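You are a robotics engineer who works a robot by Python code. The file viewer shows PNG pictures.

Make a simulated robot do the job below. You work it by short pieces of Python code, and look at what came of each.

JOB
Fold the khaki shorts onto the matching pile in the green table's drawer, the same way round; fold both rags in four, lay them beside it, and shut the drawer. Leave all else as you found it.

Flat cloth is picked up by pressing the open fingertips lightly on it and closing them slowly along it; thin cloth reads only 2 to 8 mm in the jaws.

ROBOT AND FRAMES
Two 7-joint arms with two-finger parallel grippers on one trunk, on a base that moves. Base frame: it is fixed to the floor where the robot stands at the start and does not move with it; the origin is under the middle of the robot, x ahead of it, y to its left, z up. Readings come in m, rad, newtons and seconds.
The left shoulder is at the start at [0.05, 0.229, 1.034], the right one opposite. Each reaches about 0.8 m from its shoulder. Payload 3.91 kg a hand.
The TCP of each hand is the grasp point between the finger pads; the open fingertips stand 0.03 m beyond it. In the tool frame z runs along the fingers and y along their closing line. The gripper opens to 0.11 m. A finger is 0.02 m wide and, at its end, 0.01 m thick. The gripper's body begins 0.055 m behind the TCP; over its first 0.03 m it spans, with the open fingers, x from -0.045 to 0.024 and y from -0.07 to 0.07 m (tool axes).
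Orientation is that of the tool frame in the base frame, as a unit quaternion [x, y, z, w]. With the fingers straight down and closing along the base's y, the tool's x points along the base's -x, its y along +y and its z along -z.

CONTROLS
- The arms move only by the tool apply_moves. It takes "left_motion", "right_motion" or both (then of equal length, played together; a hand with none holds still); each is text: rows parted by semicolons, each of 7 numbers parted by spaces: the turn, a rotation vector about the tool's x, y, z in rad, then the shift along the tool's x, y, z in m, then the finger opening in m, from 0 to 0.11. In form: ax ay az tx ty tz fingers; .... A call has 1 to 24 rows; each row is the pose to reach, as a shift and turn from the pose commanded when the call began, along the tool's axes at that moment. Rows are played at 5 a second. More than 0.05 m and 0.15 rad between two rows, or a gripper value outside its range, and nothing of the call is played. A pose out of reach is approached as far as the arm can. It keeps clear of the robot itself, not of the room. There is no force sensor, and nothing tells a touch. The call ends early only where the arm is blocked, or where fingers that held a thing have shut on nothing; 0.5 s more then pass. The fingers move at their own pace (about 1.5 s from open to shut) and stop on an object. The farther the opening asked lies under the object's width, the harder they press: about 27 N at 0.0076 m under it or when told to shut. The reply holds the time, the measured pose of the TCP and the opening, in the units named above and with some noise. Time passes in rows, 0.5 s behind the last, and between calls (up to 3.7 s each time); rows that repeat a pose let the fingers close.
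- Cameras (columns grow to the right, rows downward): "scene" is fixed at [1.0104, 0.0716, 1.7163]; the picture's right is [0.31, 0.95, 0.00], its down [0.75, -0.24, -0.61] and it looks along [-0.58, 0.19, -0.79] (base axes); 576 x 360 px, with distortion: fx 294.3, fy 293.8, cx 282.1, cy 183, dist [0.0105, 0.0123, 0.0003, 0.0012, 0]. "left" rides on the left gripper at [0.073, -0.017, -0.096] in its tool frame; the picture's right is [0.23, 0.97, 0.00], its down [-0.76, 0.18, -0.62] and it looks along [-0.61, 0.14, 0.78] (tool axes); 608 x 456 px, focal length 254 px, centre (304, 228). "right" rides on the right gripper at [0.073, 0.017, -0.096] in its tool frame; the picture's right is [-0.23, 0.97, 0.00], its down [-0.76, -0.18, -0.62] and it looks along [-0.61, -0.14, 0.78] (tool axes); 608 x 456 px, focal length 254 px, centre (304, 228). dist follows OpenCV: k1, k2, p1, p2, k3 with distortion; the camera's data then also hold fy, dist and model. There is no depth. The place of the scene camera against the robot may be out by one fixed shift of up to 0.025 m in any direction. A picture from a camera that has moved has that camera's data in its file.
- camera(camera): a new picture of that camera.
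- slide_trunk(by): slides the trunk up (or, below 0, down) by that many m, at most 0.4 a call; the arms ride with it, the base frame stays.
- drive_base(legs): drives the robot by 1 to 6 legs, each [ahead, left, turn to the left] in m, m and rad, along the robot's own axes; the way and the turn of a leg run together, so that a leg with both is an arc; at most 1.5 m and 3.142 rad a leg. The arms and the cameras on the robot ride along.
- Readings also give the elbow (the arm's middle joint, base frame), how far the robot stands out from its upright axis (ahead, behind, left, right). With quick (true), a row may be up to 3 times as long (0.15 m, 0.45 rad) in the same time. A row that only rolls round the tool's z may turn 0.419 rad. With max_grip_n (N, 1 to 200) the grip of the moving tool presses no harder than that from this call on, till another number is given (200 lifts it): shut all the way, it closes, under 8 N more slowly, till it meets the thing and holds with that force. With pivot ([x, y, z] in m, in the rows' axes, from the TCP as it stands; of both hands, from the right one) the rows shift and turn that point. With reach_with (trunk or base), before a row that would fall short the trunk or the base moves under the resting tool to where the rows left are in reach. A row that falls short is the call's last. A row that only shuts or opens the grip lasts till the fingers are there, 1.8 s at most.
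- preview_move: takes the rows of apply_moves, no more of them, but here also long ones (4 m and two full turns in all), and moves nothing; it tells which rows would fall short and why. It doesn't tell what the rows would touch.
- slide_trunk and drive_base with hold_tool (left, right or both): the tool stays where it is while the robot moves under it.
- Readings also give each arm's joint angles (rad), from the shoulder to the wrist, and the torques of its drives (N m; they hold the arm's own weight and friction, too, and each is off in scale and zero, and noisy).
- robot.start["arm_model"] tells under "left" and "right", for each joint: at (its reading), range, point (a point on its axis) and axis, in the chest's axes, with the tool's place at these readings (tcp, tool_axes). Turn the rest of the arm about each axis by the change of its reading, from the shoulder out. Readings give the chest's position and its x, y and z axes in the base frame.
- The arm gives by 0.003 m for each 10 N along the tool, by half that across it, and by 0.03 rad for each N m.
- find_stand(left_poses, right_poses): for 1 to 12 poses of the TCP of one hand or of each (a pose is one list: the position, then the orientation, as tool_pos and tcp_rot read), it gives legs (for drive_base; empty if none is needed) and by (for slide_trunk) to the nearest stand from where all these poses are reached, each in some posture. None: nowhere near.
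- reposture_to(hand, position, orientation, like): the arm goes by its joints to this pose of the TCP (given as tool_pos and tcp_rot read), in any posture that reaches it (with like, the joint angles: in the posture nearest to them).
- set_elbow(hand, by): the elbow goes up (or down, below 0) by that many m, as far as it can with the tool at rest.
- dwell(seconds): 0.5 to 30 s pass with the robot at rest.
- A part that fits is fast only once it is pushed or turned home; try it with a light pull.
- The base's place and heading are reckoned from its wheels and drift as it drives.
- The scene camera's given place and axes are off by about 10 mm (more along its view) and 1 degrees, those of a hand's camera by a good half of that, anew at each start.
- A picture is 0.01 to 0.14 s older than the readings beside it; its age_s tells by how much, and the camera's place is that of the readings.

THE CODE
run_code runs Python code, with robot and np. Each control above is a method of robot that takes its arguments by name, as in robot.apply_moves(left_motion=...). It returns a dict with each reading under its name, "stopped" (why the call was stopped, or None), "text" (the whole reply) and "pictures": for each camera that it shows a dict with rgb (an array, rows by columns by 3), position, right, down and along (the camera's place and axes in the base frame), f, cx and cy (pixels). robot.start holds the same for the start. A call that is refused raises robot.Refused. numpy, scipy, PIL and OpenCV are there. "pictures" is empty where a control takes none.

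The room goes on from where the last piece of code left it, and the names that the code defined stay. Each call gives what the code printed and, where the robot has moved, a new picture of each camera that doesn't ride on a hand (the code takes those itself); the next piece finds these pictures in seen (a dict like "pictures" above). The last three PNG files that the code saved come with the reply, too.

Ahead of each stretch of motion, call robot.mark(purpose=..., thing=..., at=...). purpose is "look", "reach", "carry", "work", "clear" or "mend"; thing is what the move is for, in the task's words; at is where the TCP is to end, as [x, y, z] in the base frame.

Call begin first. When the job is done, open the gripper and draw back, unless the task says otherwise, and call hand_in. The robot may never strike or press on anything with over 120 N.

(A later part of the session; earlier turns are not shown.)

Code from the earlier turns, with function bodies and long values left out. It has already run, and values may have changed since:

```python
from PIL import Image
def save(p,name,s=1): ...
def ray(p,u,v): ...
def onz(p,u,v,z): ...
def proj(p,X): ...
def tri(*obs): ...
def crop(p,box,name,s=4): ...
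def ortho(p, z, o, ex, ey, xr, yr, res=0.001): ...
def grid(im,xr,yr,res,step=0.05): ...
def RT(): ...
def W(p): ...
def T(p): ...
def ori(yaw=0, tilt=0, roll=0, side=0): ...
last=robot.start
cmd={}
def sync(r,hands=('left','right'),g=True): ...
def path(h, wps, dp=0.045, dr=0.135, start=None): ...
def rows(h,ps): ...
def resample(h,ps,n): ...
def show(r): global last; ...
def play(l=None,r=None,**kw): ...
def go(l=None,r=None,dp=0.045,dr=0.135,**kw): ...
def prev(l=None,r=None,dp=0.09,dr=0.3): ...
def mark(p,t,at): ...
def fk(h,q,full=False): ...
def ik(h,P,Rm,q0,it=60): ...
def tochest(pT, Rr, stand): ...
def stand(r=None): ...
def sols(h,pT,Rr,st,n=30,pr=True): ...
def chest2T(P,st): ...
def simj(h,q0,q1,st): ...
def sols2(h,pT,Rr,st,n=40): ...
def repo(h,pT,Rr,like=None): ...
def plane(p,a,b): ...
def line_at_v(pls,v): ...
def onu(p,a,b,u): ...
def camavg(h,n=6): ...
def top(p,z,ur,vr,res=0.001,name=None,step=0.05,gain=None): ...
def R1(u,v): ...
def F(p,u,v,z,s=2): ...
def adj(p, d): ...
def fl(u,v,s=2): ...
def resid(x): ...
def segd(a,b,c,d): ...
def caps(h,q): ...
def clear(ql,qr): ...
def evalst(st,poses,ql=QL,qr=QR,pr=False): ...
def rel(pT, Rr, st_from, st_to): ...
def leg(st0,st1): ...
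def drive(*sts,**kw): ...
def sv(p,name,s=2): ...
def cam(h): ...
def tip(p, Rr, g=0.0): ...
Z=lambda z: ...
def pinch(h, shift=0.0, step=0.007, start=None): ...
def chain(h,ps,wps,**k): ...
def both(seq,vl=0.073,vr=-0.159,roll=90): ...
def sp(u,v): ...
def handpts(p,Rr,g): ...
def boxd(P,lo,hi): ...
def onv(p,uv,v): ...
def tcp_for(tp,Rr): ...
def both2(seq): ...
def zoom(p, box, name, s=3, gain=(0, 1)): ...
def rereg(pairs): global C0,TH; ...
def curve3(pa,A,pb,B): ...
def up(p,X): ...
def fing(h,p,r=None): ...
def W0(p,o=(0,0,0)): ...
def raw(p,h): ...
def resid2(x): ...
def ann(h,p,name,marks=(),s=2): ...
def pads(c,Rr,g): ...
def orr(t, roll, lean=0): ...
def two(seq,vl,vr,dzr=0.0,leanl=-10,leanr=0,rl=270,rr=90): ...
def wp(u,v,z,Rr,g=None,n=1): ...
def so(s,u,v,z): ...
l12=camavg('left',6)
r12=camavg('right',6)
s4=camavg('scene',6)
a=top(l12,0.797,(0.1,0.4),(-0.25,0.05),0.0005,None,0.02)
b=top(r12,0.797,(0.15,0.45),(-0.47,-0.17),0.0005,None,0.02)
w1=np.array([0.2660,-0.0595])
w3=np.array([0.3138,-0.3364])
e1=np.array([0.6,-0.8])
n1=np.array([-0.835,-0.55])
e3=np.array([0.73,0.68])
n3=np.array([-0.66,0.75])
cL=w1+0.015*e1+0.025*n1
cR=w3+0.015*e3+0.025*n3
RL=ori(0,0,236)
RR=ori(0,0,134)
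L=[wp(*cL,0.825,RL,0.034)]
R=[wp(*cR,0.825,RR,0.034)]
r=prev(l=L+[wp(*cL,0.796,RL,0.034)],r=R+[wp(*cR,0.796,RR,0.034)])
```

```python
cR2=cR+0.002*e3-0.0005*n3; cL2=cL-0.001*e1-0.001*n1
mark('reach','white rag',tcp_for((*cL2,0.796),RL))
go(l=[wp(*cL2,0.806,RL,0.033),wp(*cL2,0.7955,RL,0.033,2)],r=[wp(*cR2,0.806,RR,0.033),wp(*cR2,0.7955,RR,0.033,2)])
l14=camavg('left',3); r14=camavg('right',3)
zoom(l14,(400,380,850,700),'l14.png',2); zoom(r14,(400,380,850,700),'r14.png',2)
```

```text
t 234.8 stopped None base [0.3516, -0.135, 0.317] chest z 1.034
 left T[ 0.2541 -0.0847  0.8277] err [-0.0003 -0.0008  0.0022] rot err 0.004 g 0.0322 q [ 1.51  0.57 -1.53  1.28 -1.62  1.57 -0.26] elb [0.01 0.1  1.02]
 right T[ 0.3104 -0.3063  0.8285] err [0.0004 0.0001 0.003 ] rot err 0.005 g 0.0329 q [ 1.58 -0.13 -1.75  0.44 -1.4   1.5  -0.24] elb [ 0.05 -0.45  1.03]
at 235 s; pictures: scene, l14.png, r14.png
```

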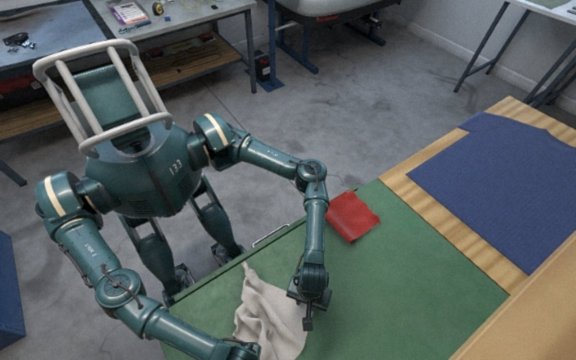

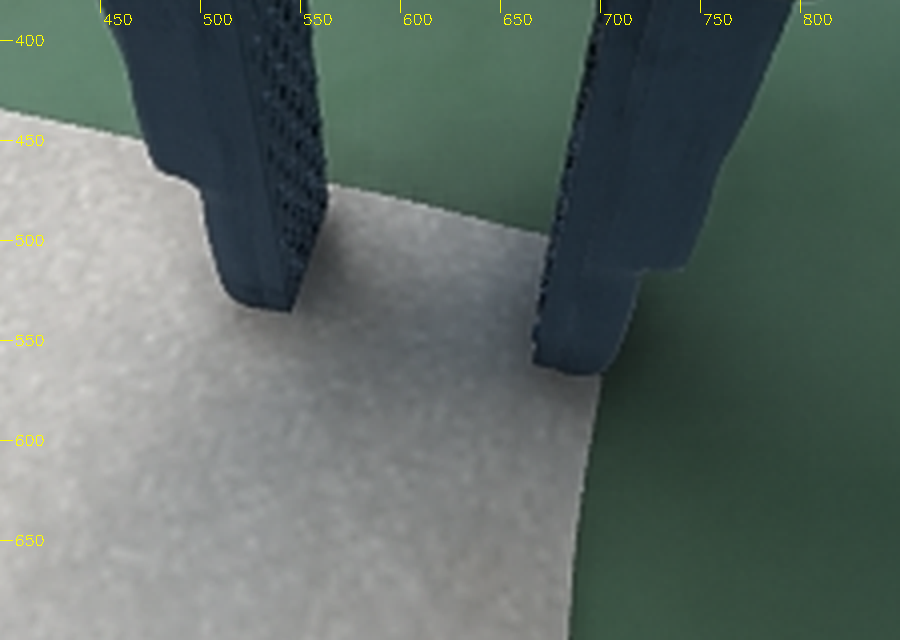

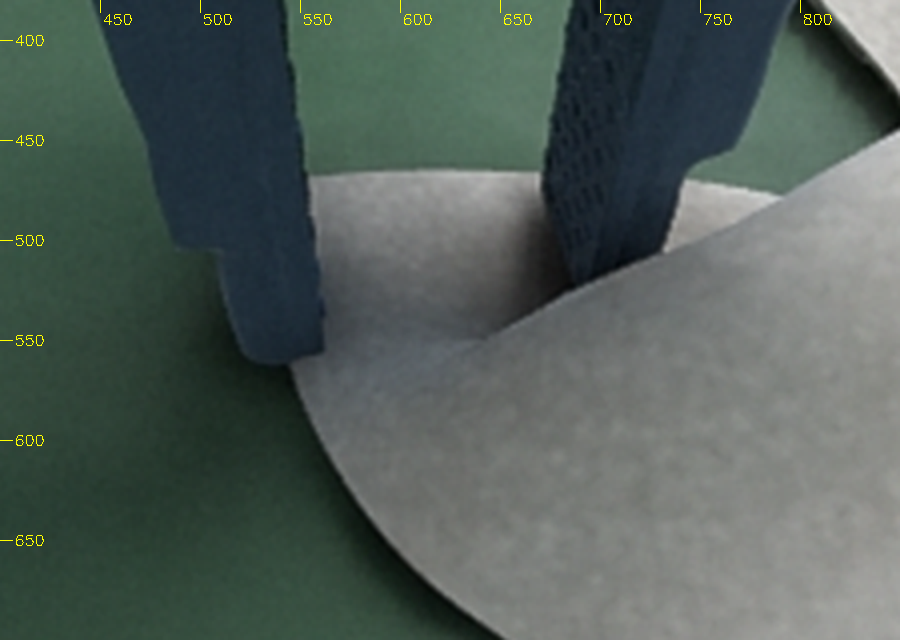

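```python
play(pinch('left',+1),pinch('right',-1))
l15=camavg('left',3); r15=camavg('right',3)
zoom(l15,(400,380,850,700),'l15.png',2); zoom(r15,(400,380,850,700),'r15.png',2)
```

```text
t 236.5 stopped None base [0.3516, -0.135, 0.317] chest z 1.034
 left T[ 0.243  -0.0916  0.828 ] err [-0.0001 -0.0002  0.0025] rot err 0.006 g 0.0000 q [ 1.51  0.58 -1.52  1.35 -1.62  1.57 -0.21] elb [0.01 0.1  1.02]
 right T[ 0.3007 -0.2974  0.8284] err [ 0.0004 -0.0003  0.0029] rot err 0.003 g 0.0019 q [ 1.59 -0.1  -1.75  0.55 -1.4   1.5  -0.17] elb [ 0.05 -0.46  1.04]
at 236 s; pictures: scene, l15.png, r15.png
```

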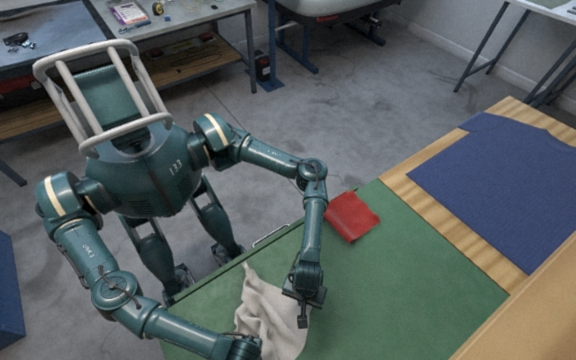

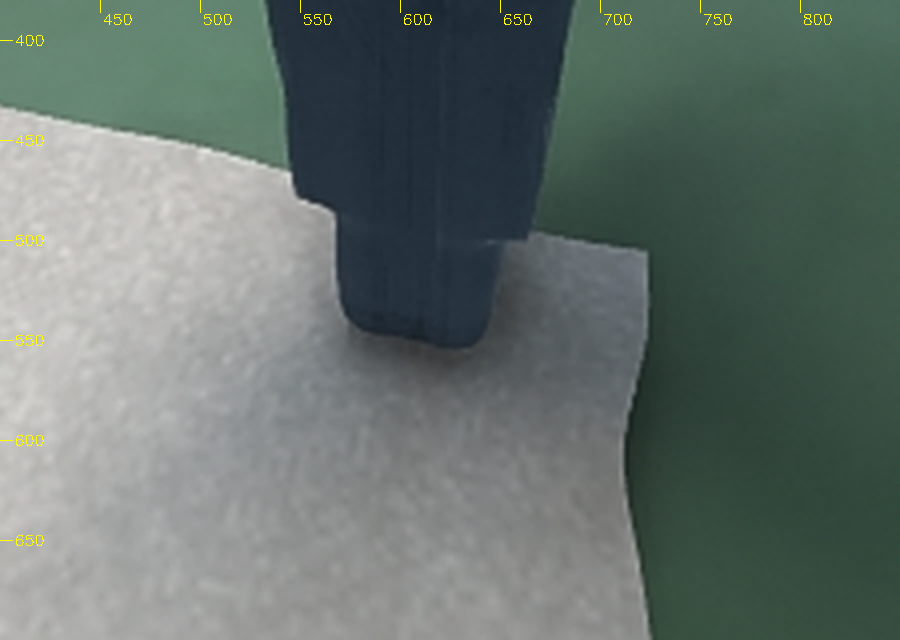

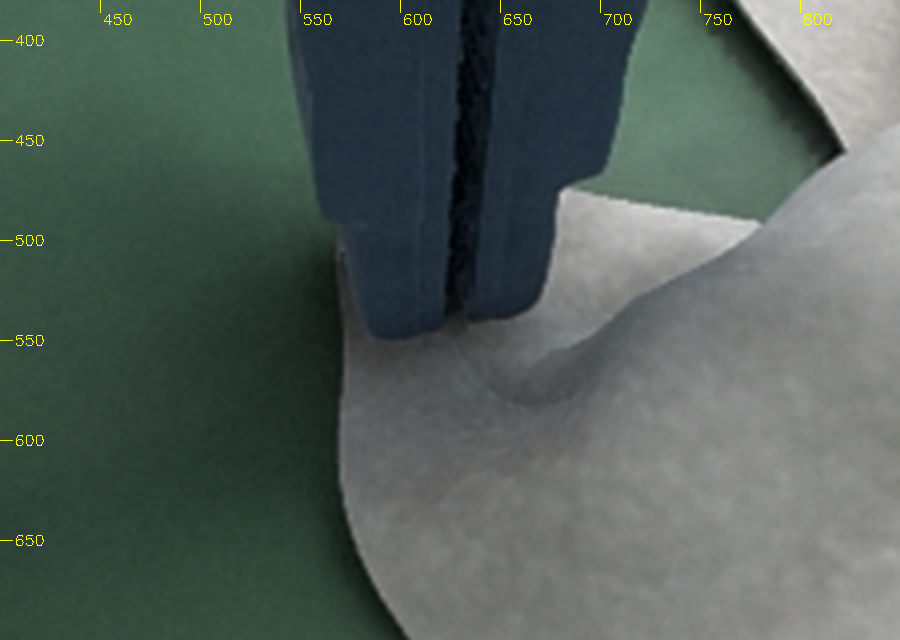

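```python
r15=camavg('right',10)
zoom(r15,(540,400,740,600),'r15.png',4,(0,2.2)); sv(l15,'l15.png')
print(F(l15,723,506,0.797),F(l15,722,700,0.797),F(l15,400,431,0.797))
print(last['left_joint torques'],last['right_joint torques'])
```

```text
[ 0.2608 -0.0631  0.797 ] [ 0.294  -0.1049  0.797 ] [ 0.1701 -0.1183  0.797 ]
[13.11, -0.17, 4.85, 0.61, 0.09, 0.0, 0.01] [9.24, 0.19, 3.3, -0.26, -0.12, -0.15, 0.0]
at 236 s; pictures: r15.png, l15.png
```

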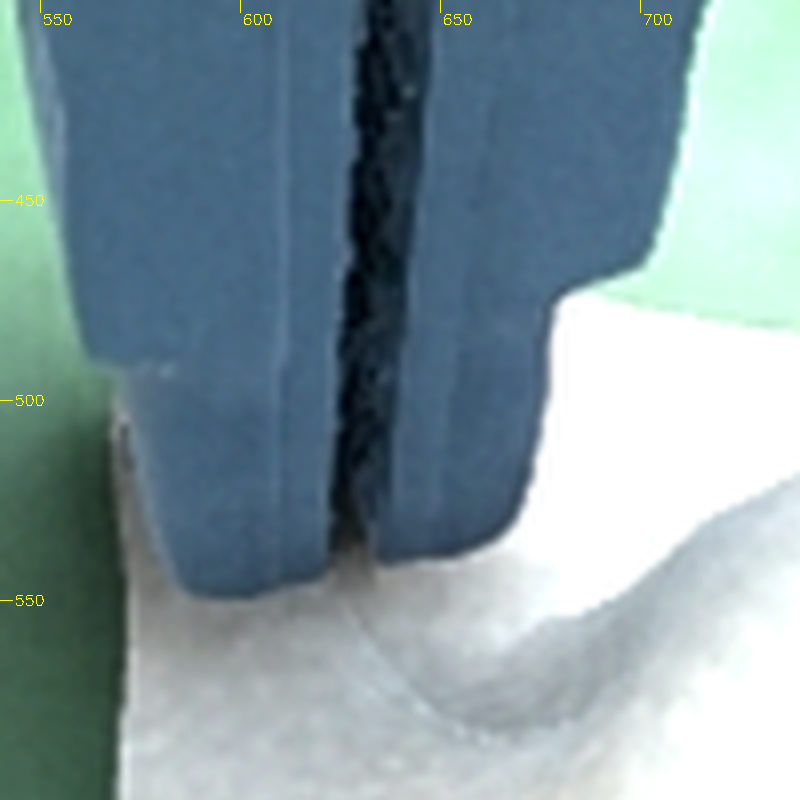

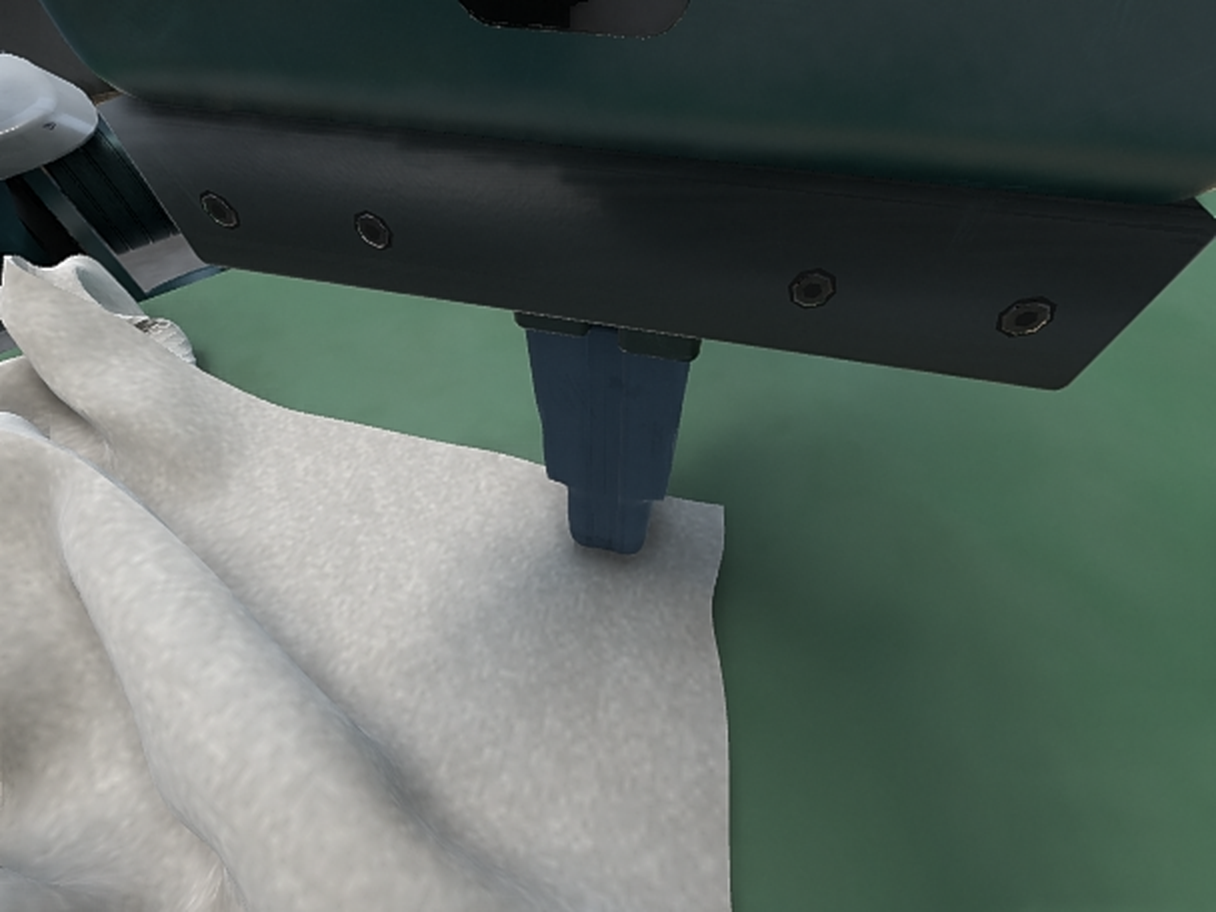

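```python
w1=np.array([0.2608,-0.0631]);cL3=w1+0.016*e1+0.031*n1;print(cL3)
pL=T(cmd['left'][0]);pR=T(cmd['right'][0])
mark('mend','white rag',tcp_for((*cL3,0.794),RL))
Lp=path('left',[(pL+Z(0.013),None,0.0),wp(*cL3,0.810,RL,0.044,4),wp(*cL3,0.806,RL,0.044,1),wp(*cL3,0.7935,RL,0.044,2)])
Rp=path('right',[(pR+Z(0.02),None,0.0,len(Lp))])
play(Lp,Rp)
l16=camavg('left',3); r16=camavg('right',6)
zoom(l16,(400,380,850,700),'l16.png',2); zoom(r16,(450,400,800,700),'r16.png',3,(0,1.5))
```

```text
[ 0.2445 -0.093 ]
t 239.2 stopped None base [0.3516, -0.135, 0.317] chest z 1.034
 left T[ 0.2445 -0.0933  0.8276] err [-0.     -0.0003  0.0041] rot err 0.003 g 0.0437 q [ 1.51  0.57 -1.52  1.33 -1.62  1.57 -0.22] elb [0.01 0.1  1.02]
 right T[ 0.3002 -0.2962  0.8454] err [-0.0001  0.0009 -0.0001] rot err 0.002 g 0.0019 q [ 1.62 -0.1  -1.74  0.55 -1.4   1.52 -0.17] elb [ 0.05 -0.46  1.05]
at 239 s; pictures: scene, l16.png, r16.png
```

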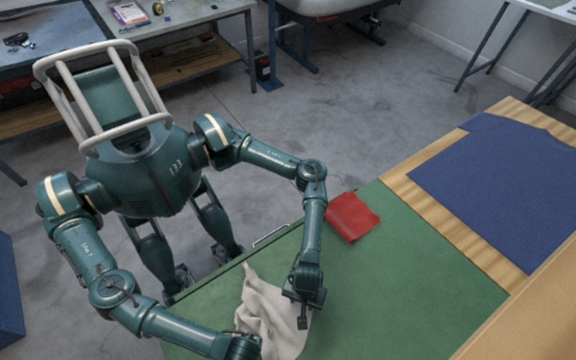

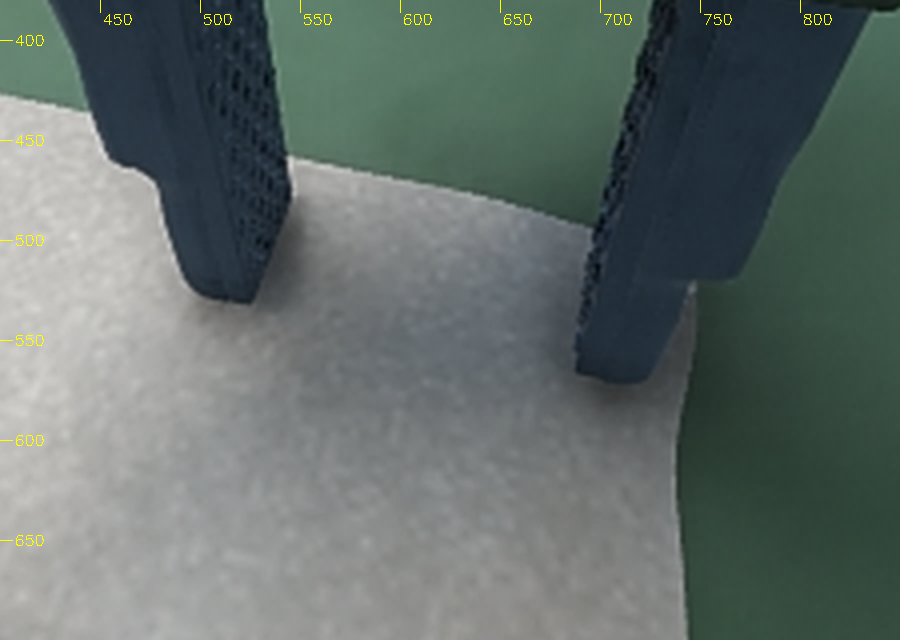

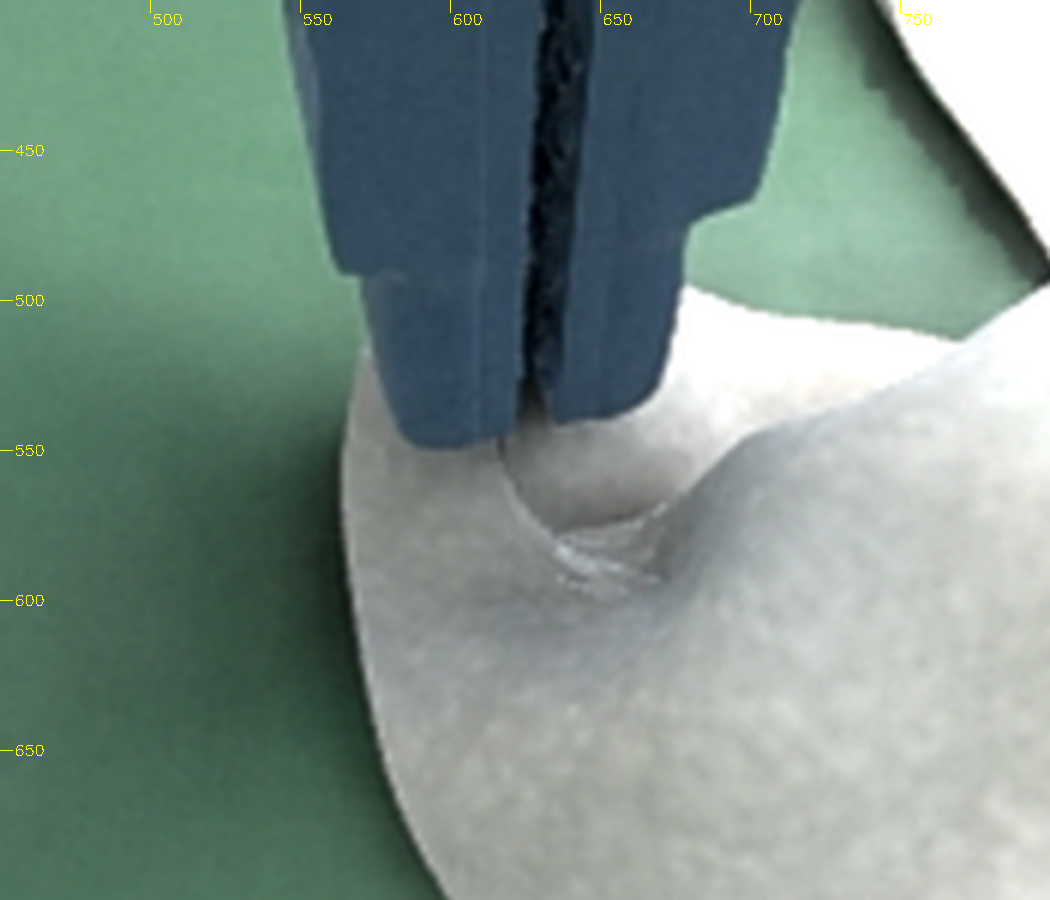

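```python
PL=pinch('left',+1,step=0.0055)
play(PL[:3])
l17=camavg('left',3)
zoom(l17,(400,380,850,700),'l17.png',2)
```

```text
t 240.3 stopped None base [0.3517, -0.135, 0.317] chest z 1.034
 left T[ 0.2392 -0.0975  0.8279] err [ 0.0014 -0.      0.0044] rot err 0.008 g 0.0266 q [ 1.51  0.58 -1.52  1.37 -1.63  1.57 -0.19] elb [0.01 0.1  1.02]
 right T[ 0.3006 -0.2971  0.8451] err [ 0.0002  0.     -0.0004] rot err 0.002 g 0.0019 q [ 1.62 -0.1  -1.74  0.55 -1.4   1.52 -0.17] elb [ 0.05 -0.46  1.05]
at 240 s; pictures: scene, l17.png
```

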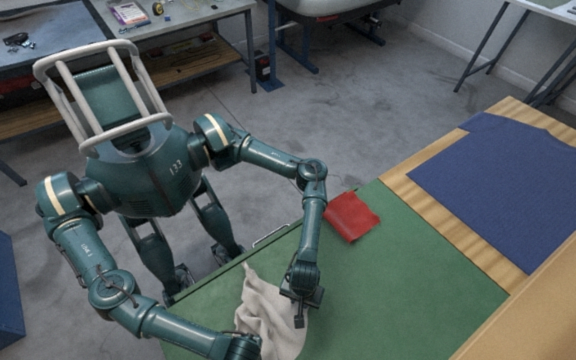

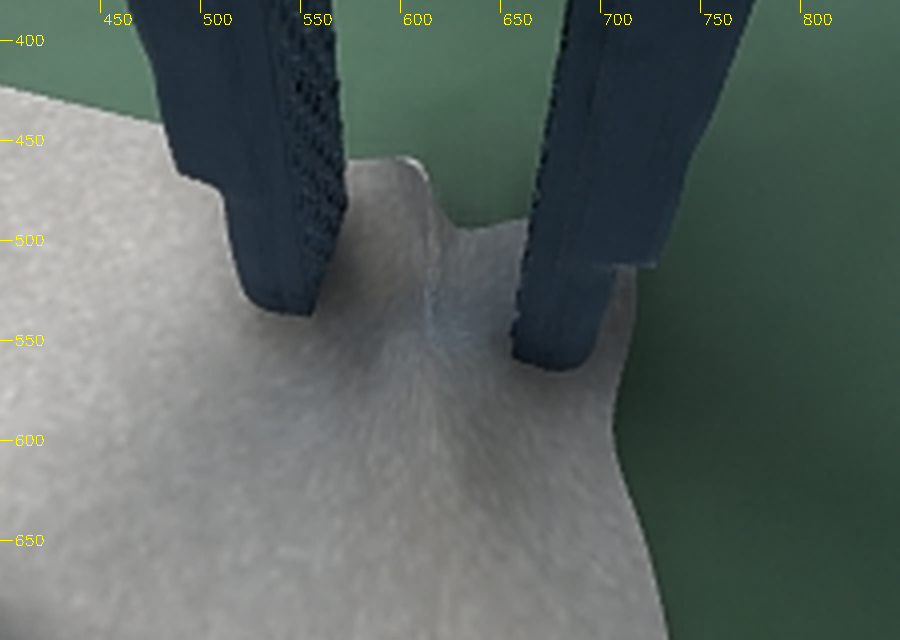

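```python
play(PL[3:])
l18=camavg('left',3)
zoom(l18,(400,380,850,700),'l18.png',2,(0,1.5))
```

```text
t 242.0 stopped None base [0.3516, -0.135, 0.317] chest z 1.034
 left T[ 0.2304 -0.1038  0.8279] err [ 0.0016 -0.0003  0.0044] rot err 0.008 g 0.0022 q [ 1.51  0.59 -1.52  1.42 -1.63  1.57 -0.14] elb [0.01 0.1  1.02]
 right T[ 0.3005 -0.2969  0.8452] err [ 0.0002  0.0002 -0.0003] rot err 0.002 g 0.0019 q [ 1.62 -0.1  -1.74  0.55 -1.4   1.52 -0.17] elb [ 0.05 -0.46  1.05]
at 242 s; pictures: scene, l18.png
```

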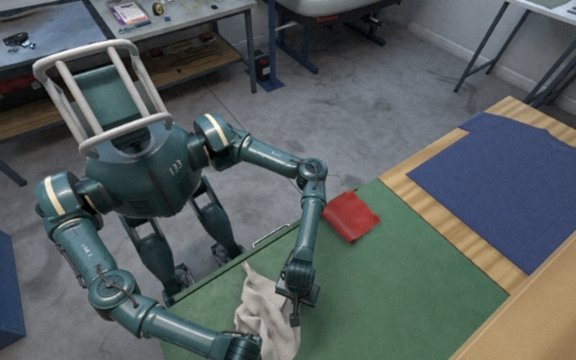

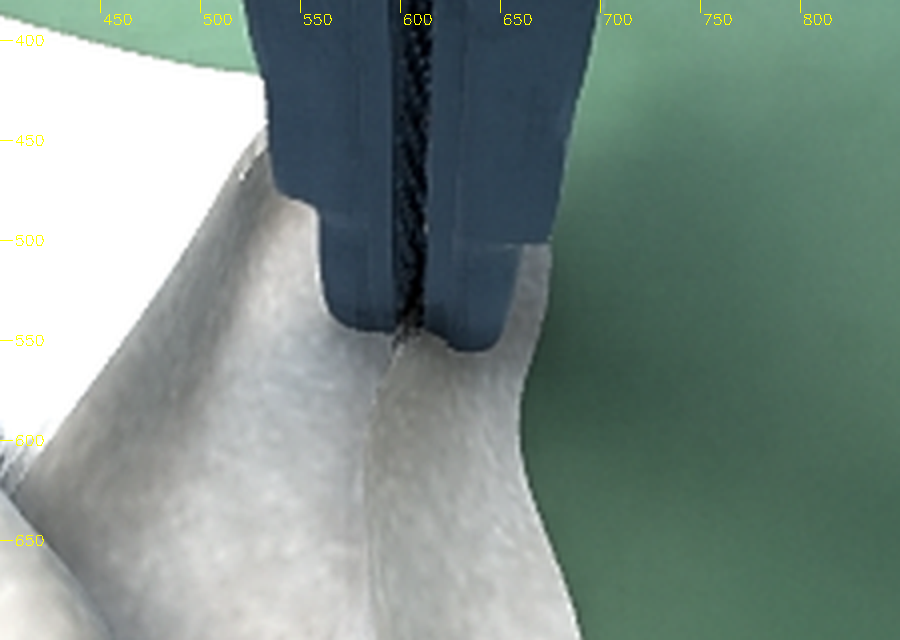

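```python
vl,vr=-0.085,-0.315
a1=ori(0,5,245,-3);b1=ori(0,5,122)
L=[wp(0.235,-0.102,0.84,RL),wp(0.255,-0.095,0.93,a1),wp(0.30,vl,1.125,orr(22,270,-10))]
R=[wp(0.299,-0.298,0.845,RR),wp(0.295,-0.305,0.93,b1),wp(0.30,vr,1.125,orr(22,90))]
r=prev(l=L,r=R)
if 'every row' in r['text']:
    mark('work','white rag',L[-1][0])
    Lp=[];Rp=[]
    for a,b,n in zip(L,R,(2,3,6)):
        Lp+=path('left',[a[:3]+(n,)],start=Lp[-1] if Lp else None);Rp+=path('right',[b[:3]+(n,)],start=Rp[-1] if Rp else None)
    print(len(Lp),len(Rp))
    play(Lp,Rp)
    l19=camavg('left',3); r19=camavg('right',3); sv(l19,'l19.png'); sv(r19,'r19.png')
    s5=camavg('scene',4); Image.fromarray(s5['rgb']).crop((120,140,400,360)).resize((1120,880),Image.LANCZOS).save('s5.png')
```

```text
every row is in reach
11 11
t 244.8 stopped None base [0.3516, -0.135, 0.317] chest z 1.035
 left T[ 0.2883 -0.0808  1.1524] err [-0.0006 -0.001   0.    ] rot err 0.005 g 0.0022 q [ 1.99  0.47 -1.28  0.98 -1.57  1.76 -1.04] elb [0.   0.07 1.16]
 right T[ 0.2892 -0.3149  1.1522] err [ 0.0004  0.0001 -0.0006] rot err 0.006 g 0.0019 q [ 2.14 -0.03 -1.63  0.63 -1.41  1.69 -0.92] elb [ 0.   -0.48  1.2 ]
at 248 s; pictures: scene, l19.png, r19.png, s5.png
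```

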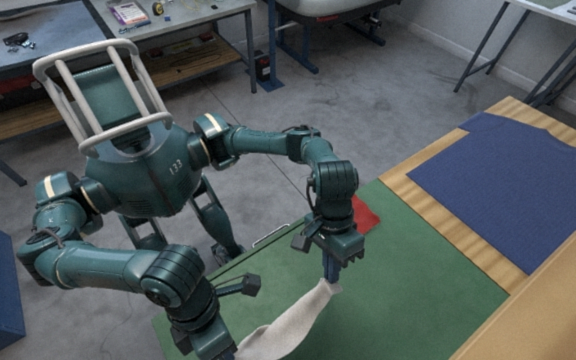

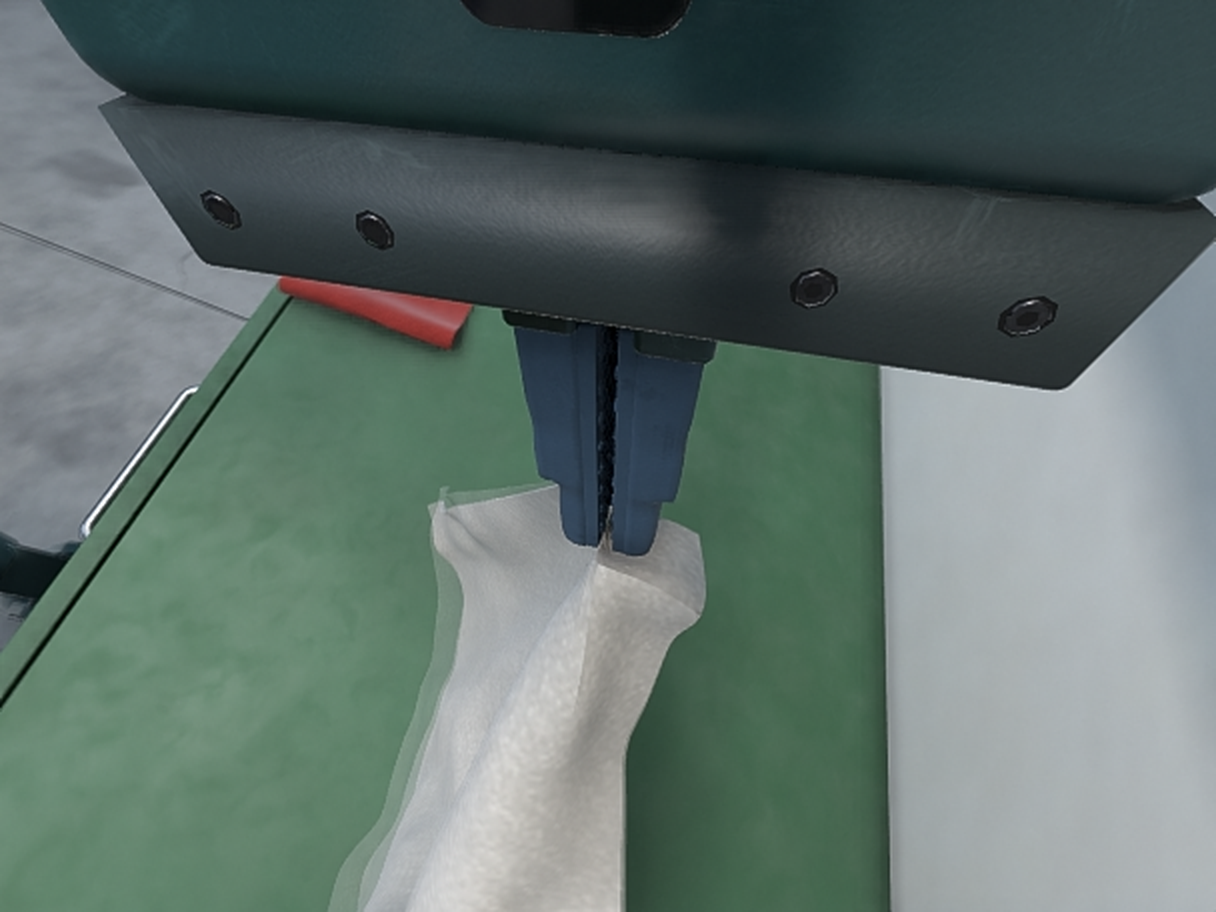

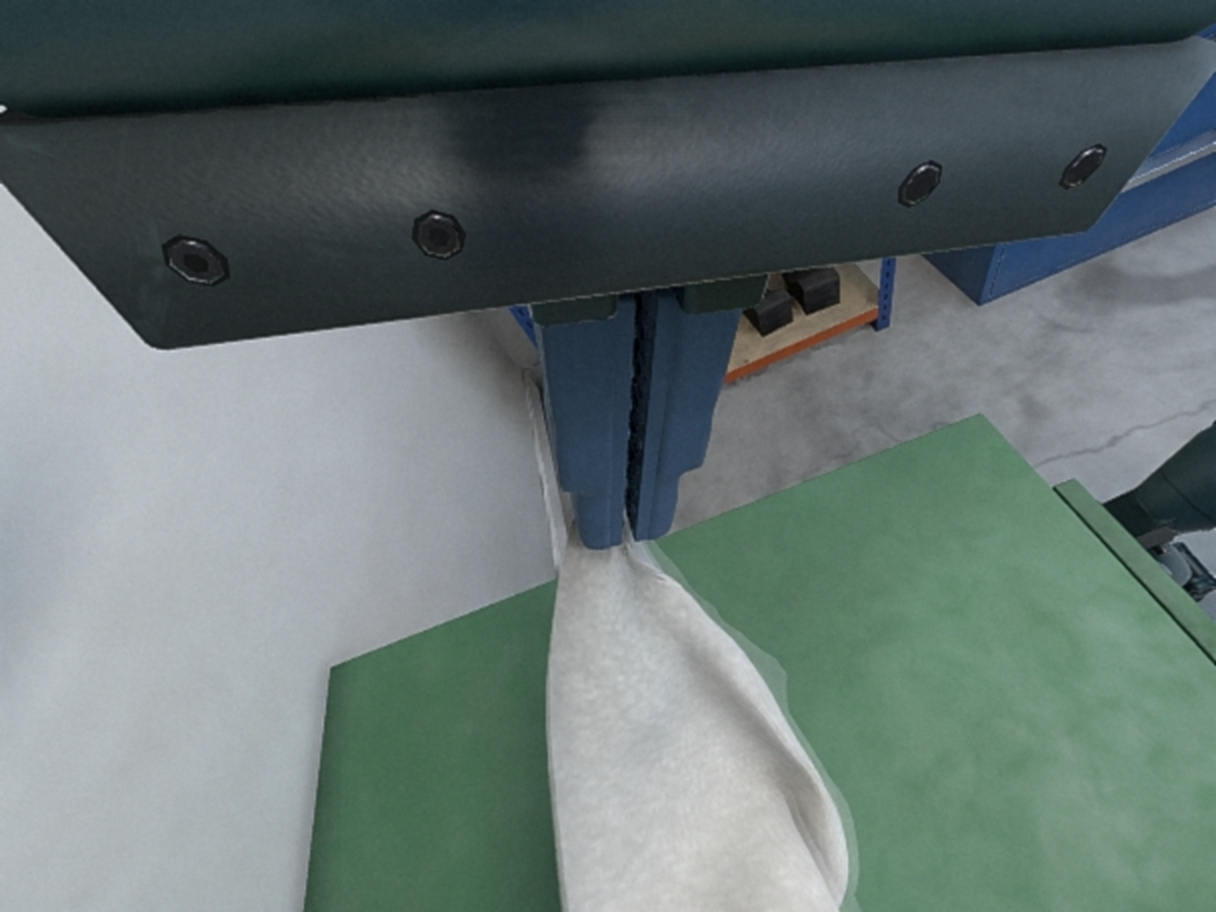

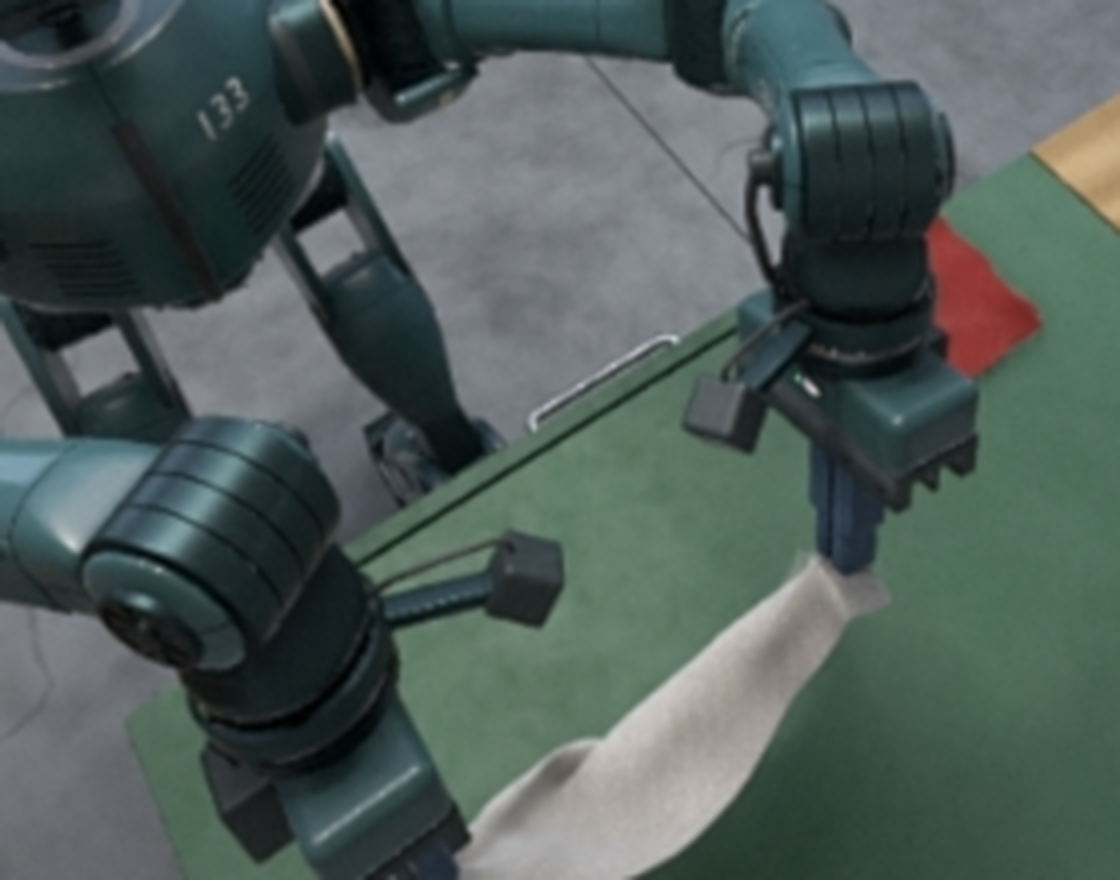

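```python
l19=camavg('left',3); r19=camavg('right',3); sv(l19,'l19.png'); sv(r19,'r19.png')
s5=camavg('scene',6); Image.fromarray(s5['rgb']).crop((200,240,380,360)).resize((1080,720),Image.LANCZOS).save('s5.png')
```

```text
at 249 s; pictures: l19.png, r19.png, s5.png
```

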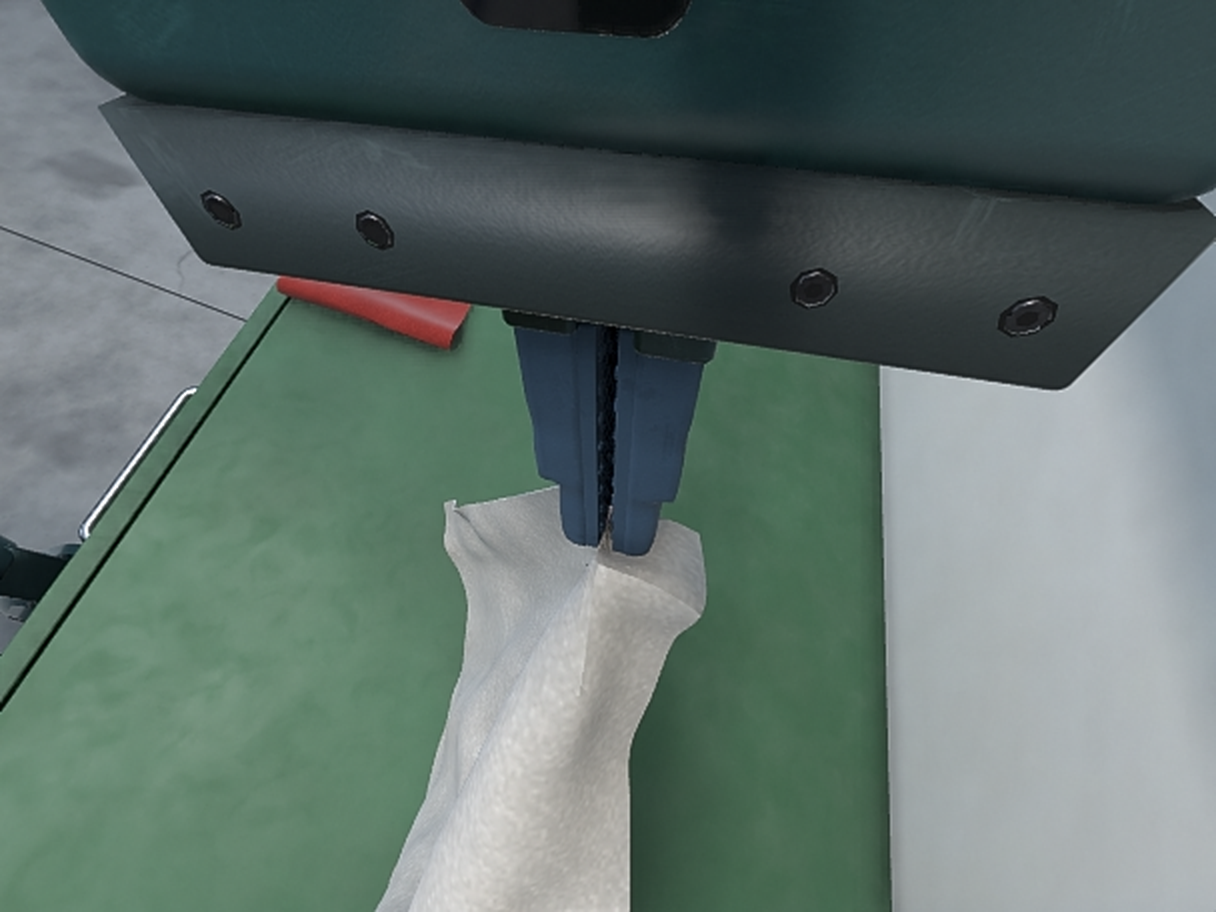

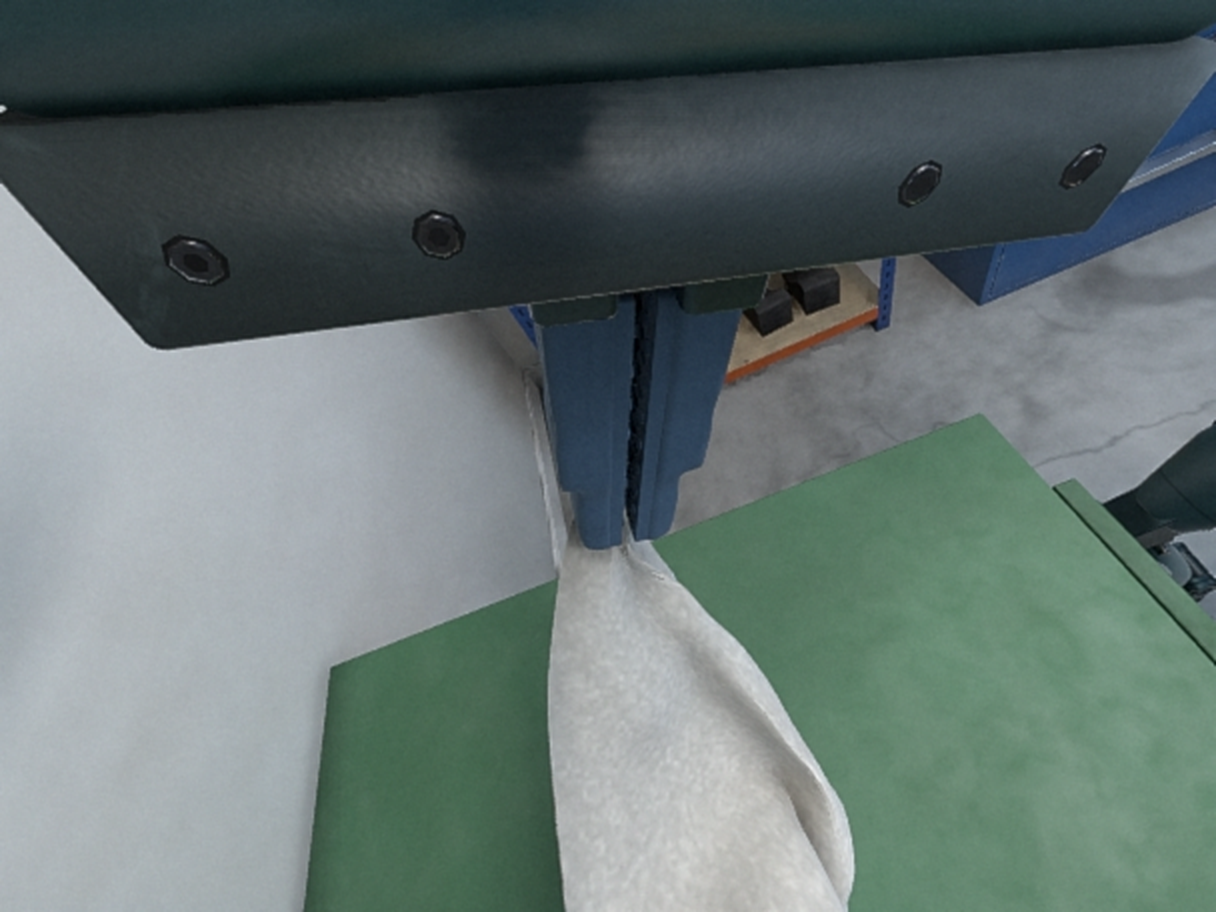

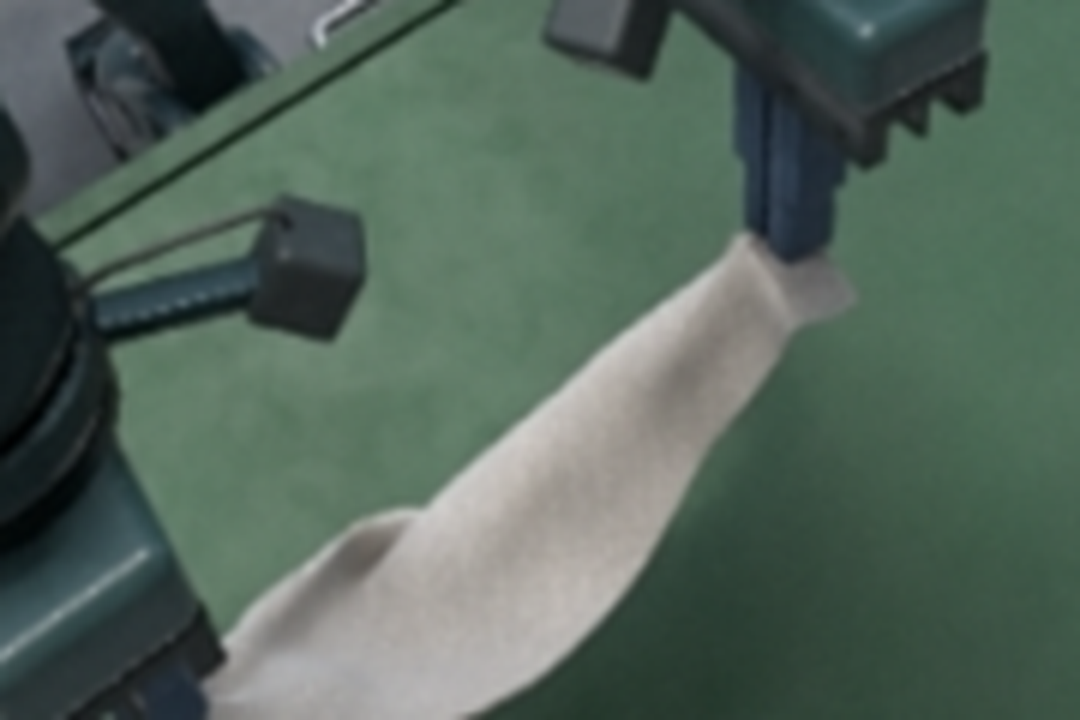

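```python
def curveS(pa,A,ps,B,x0,y0,s):
    B=np.array(B,float);Bd=np.concatenate([np.linspace(B[i],B[i+1],20) for i in range(len(B)-1)]);out=[]
    for a in A:
        rs=[tri((pa,*fl(*a)),(ps,x0+b[0]/s-0.5,y0+b[1]/s-0.5)) for b in Bd];k=int(np.argmin([r[1][0] for r in rs]));out.append(T(rs[k][0]));print(a,Bd[k].round(),out[-1].round(3),round(rs[k][1][0],4))
    return np.array(out)
B=[(855,300),(795,330),(760,385),(715,445),(680,520),(640,580),(590,635),(540,680),(470,718)]
H=curveS(l19,[(700,535),(700,610),(672,645),(650,700),(632,750),(630,830),(630,905)],s5,B,200,240,6)
H2=curveS(r19,[(550,700),(552,760),(558,840),(563,905)],s5,B,200,240,6)
for X in [(0.3,-0.085,1.125),(0.3,-0.315,1.125)]: print((proj(s5,W(X))[0]+0.5-[200,240])*6)
```

```text
(700, 535) [849. 303.] [ 0.325 -0.081  1.129] 0.0001
(700, 610) [791. 336.] [ 0.323 -0.105  1.137] 0.0002
(672, 645) [771. 368.] [ 0.325 -0.112  1.121] 0.0001
(650, 700) [736. 417.] [ 0.328 -0.126  1.106] 0.0
(632, 750) [706. 465.] [ 0.331 -0.14   1.091] 0.0002
(630, 830) [665. 542.] [ 0.34  -0.162  1.078] 0.0001
(630, 905) [629. 592.] [ 0.345 -0.18   1.077] 0.0001
(550, 700) [470. 718.] [ 0.34  -0.258  1.121] 0.0183
(552, 760) [470. 718.] [ 0.343 -0.253  1.107] 0.012
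(558, 840) [470. 718.] [ 0.346 -0.244  1.096] 0.0036
(563, 905) [488. 708.] [ 0.347 -0.235  1.094] 0.0003
[786.5645 250.5927]
[154.2322 721.0638]
at 249 s; pictures: none, as the robot has not moved
```

```python
vl,vr=-0.071,-0.332
L,R=two([(0.315,1.108,22,3),(0.275,1.07,20,2),(0.17,1.002,16,4),(0.04,0.945,10,5)],vl,vr)
r=prev(l=L,r=R)
if 'every row' in r['text']:
    mark('work','white rag',L[-1][0])
    go(l=L,r=R)
    robot.camera(camera='scene')
    l20=camavg('left',3); r20=camavg('right',3); sv(l20,'l20.png'); sv(r20,'r20.png')
    s6=camavg('scene',4); top(s6,0.797,(-0.05,0.4),(-0.45,0.2),0.0007,'s6.png')
```

```text
every row is in reach
t 251.9 stopped None base [0.3517, -0.135, 0.317] chest z 1.034
 left T[ 0.0344 -0.0664  0.9737] err [-0.0005 -0.0007 -0.0004] rot err 0.003 g 0.0022 q [ 1.72  1.16 -1.24  2.29 -1.3   1.65 -0.4 ] elb [-0.12  0.22  1.06]
 right T[ 0.0348 -0.3323  0.9736] err [-0.     -0.0003 -0.0009] rot err 0.004 g 0.0019 q [ 2.08  0.47 -1.62  2.1  -1.26  1.51  0.04] elb [-0.01 -0.63  1.17]
at 252 s; pictures: scene, l20.png, r20.png, s6.png
```

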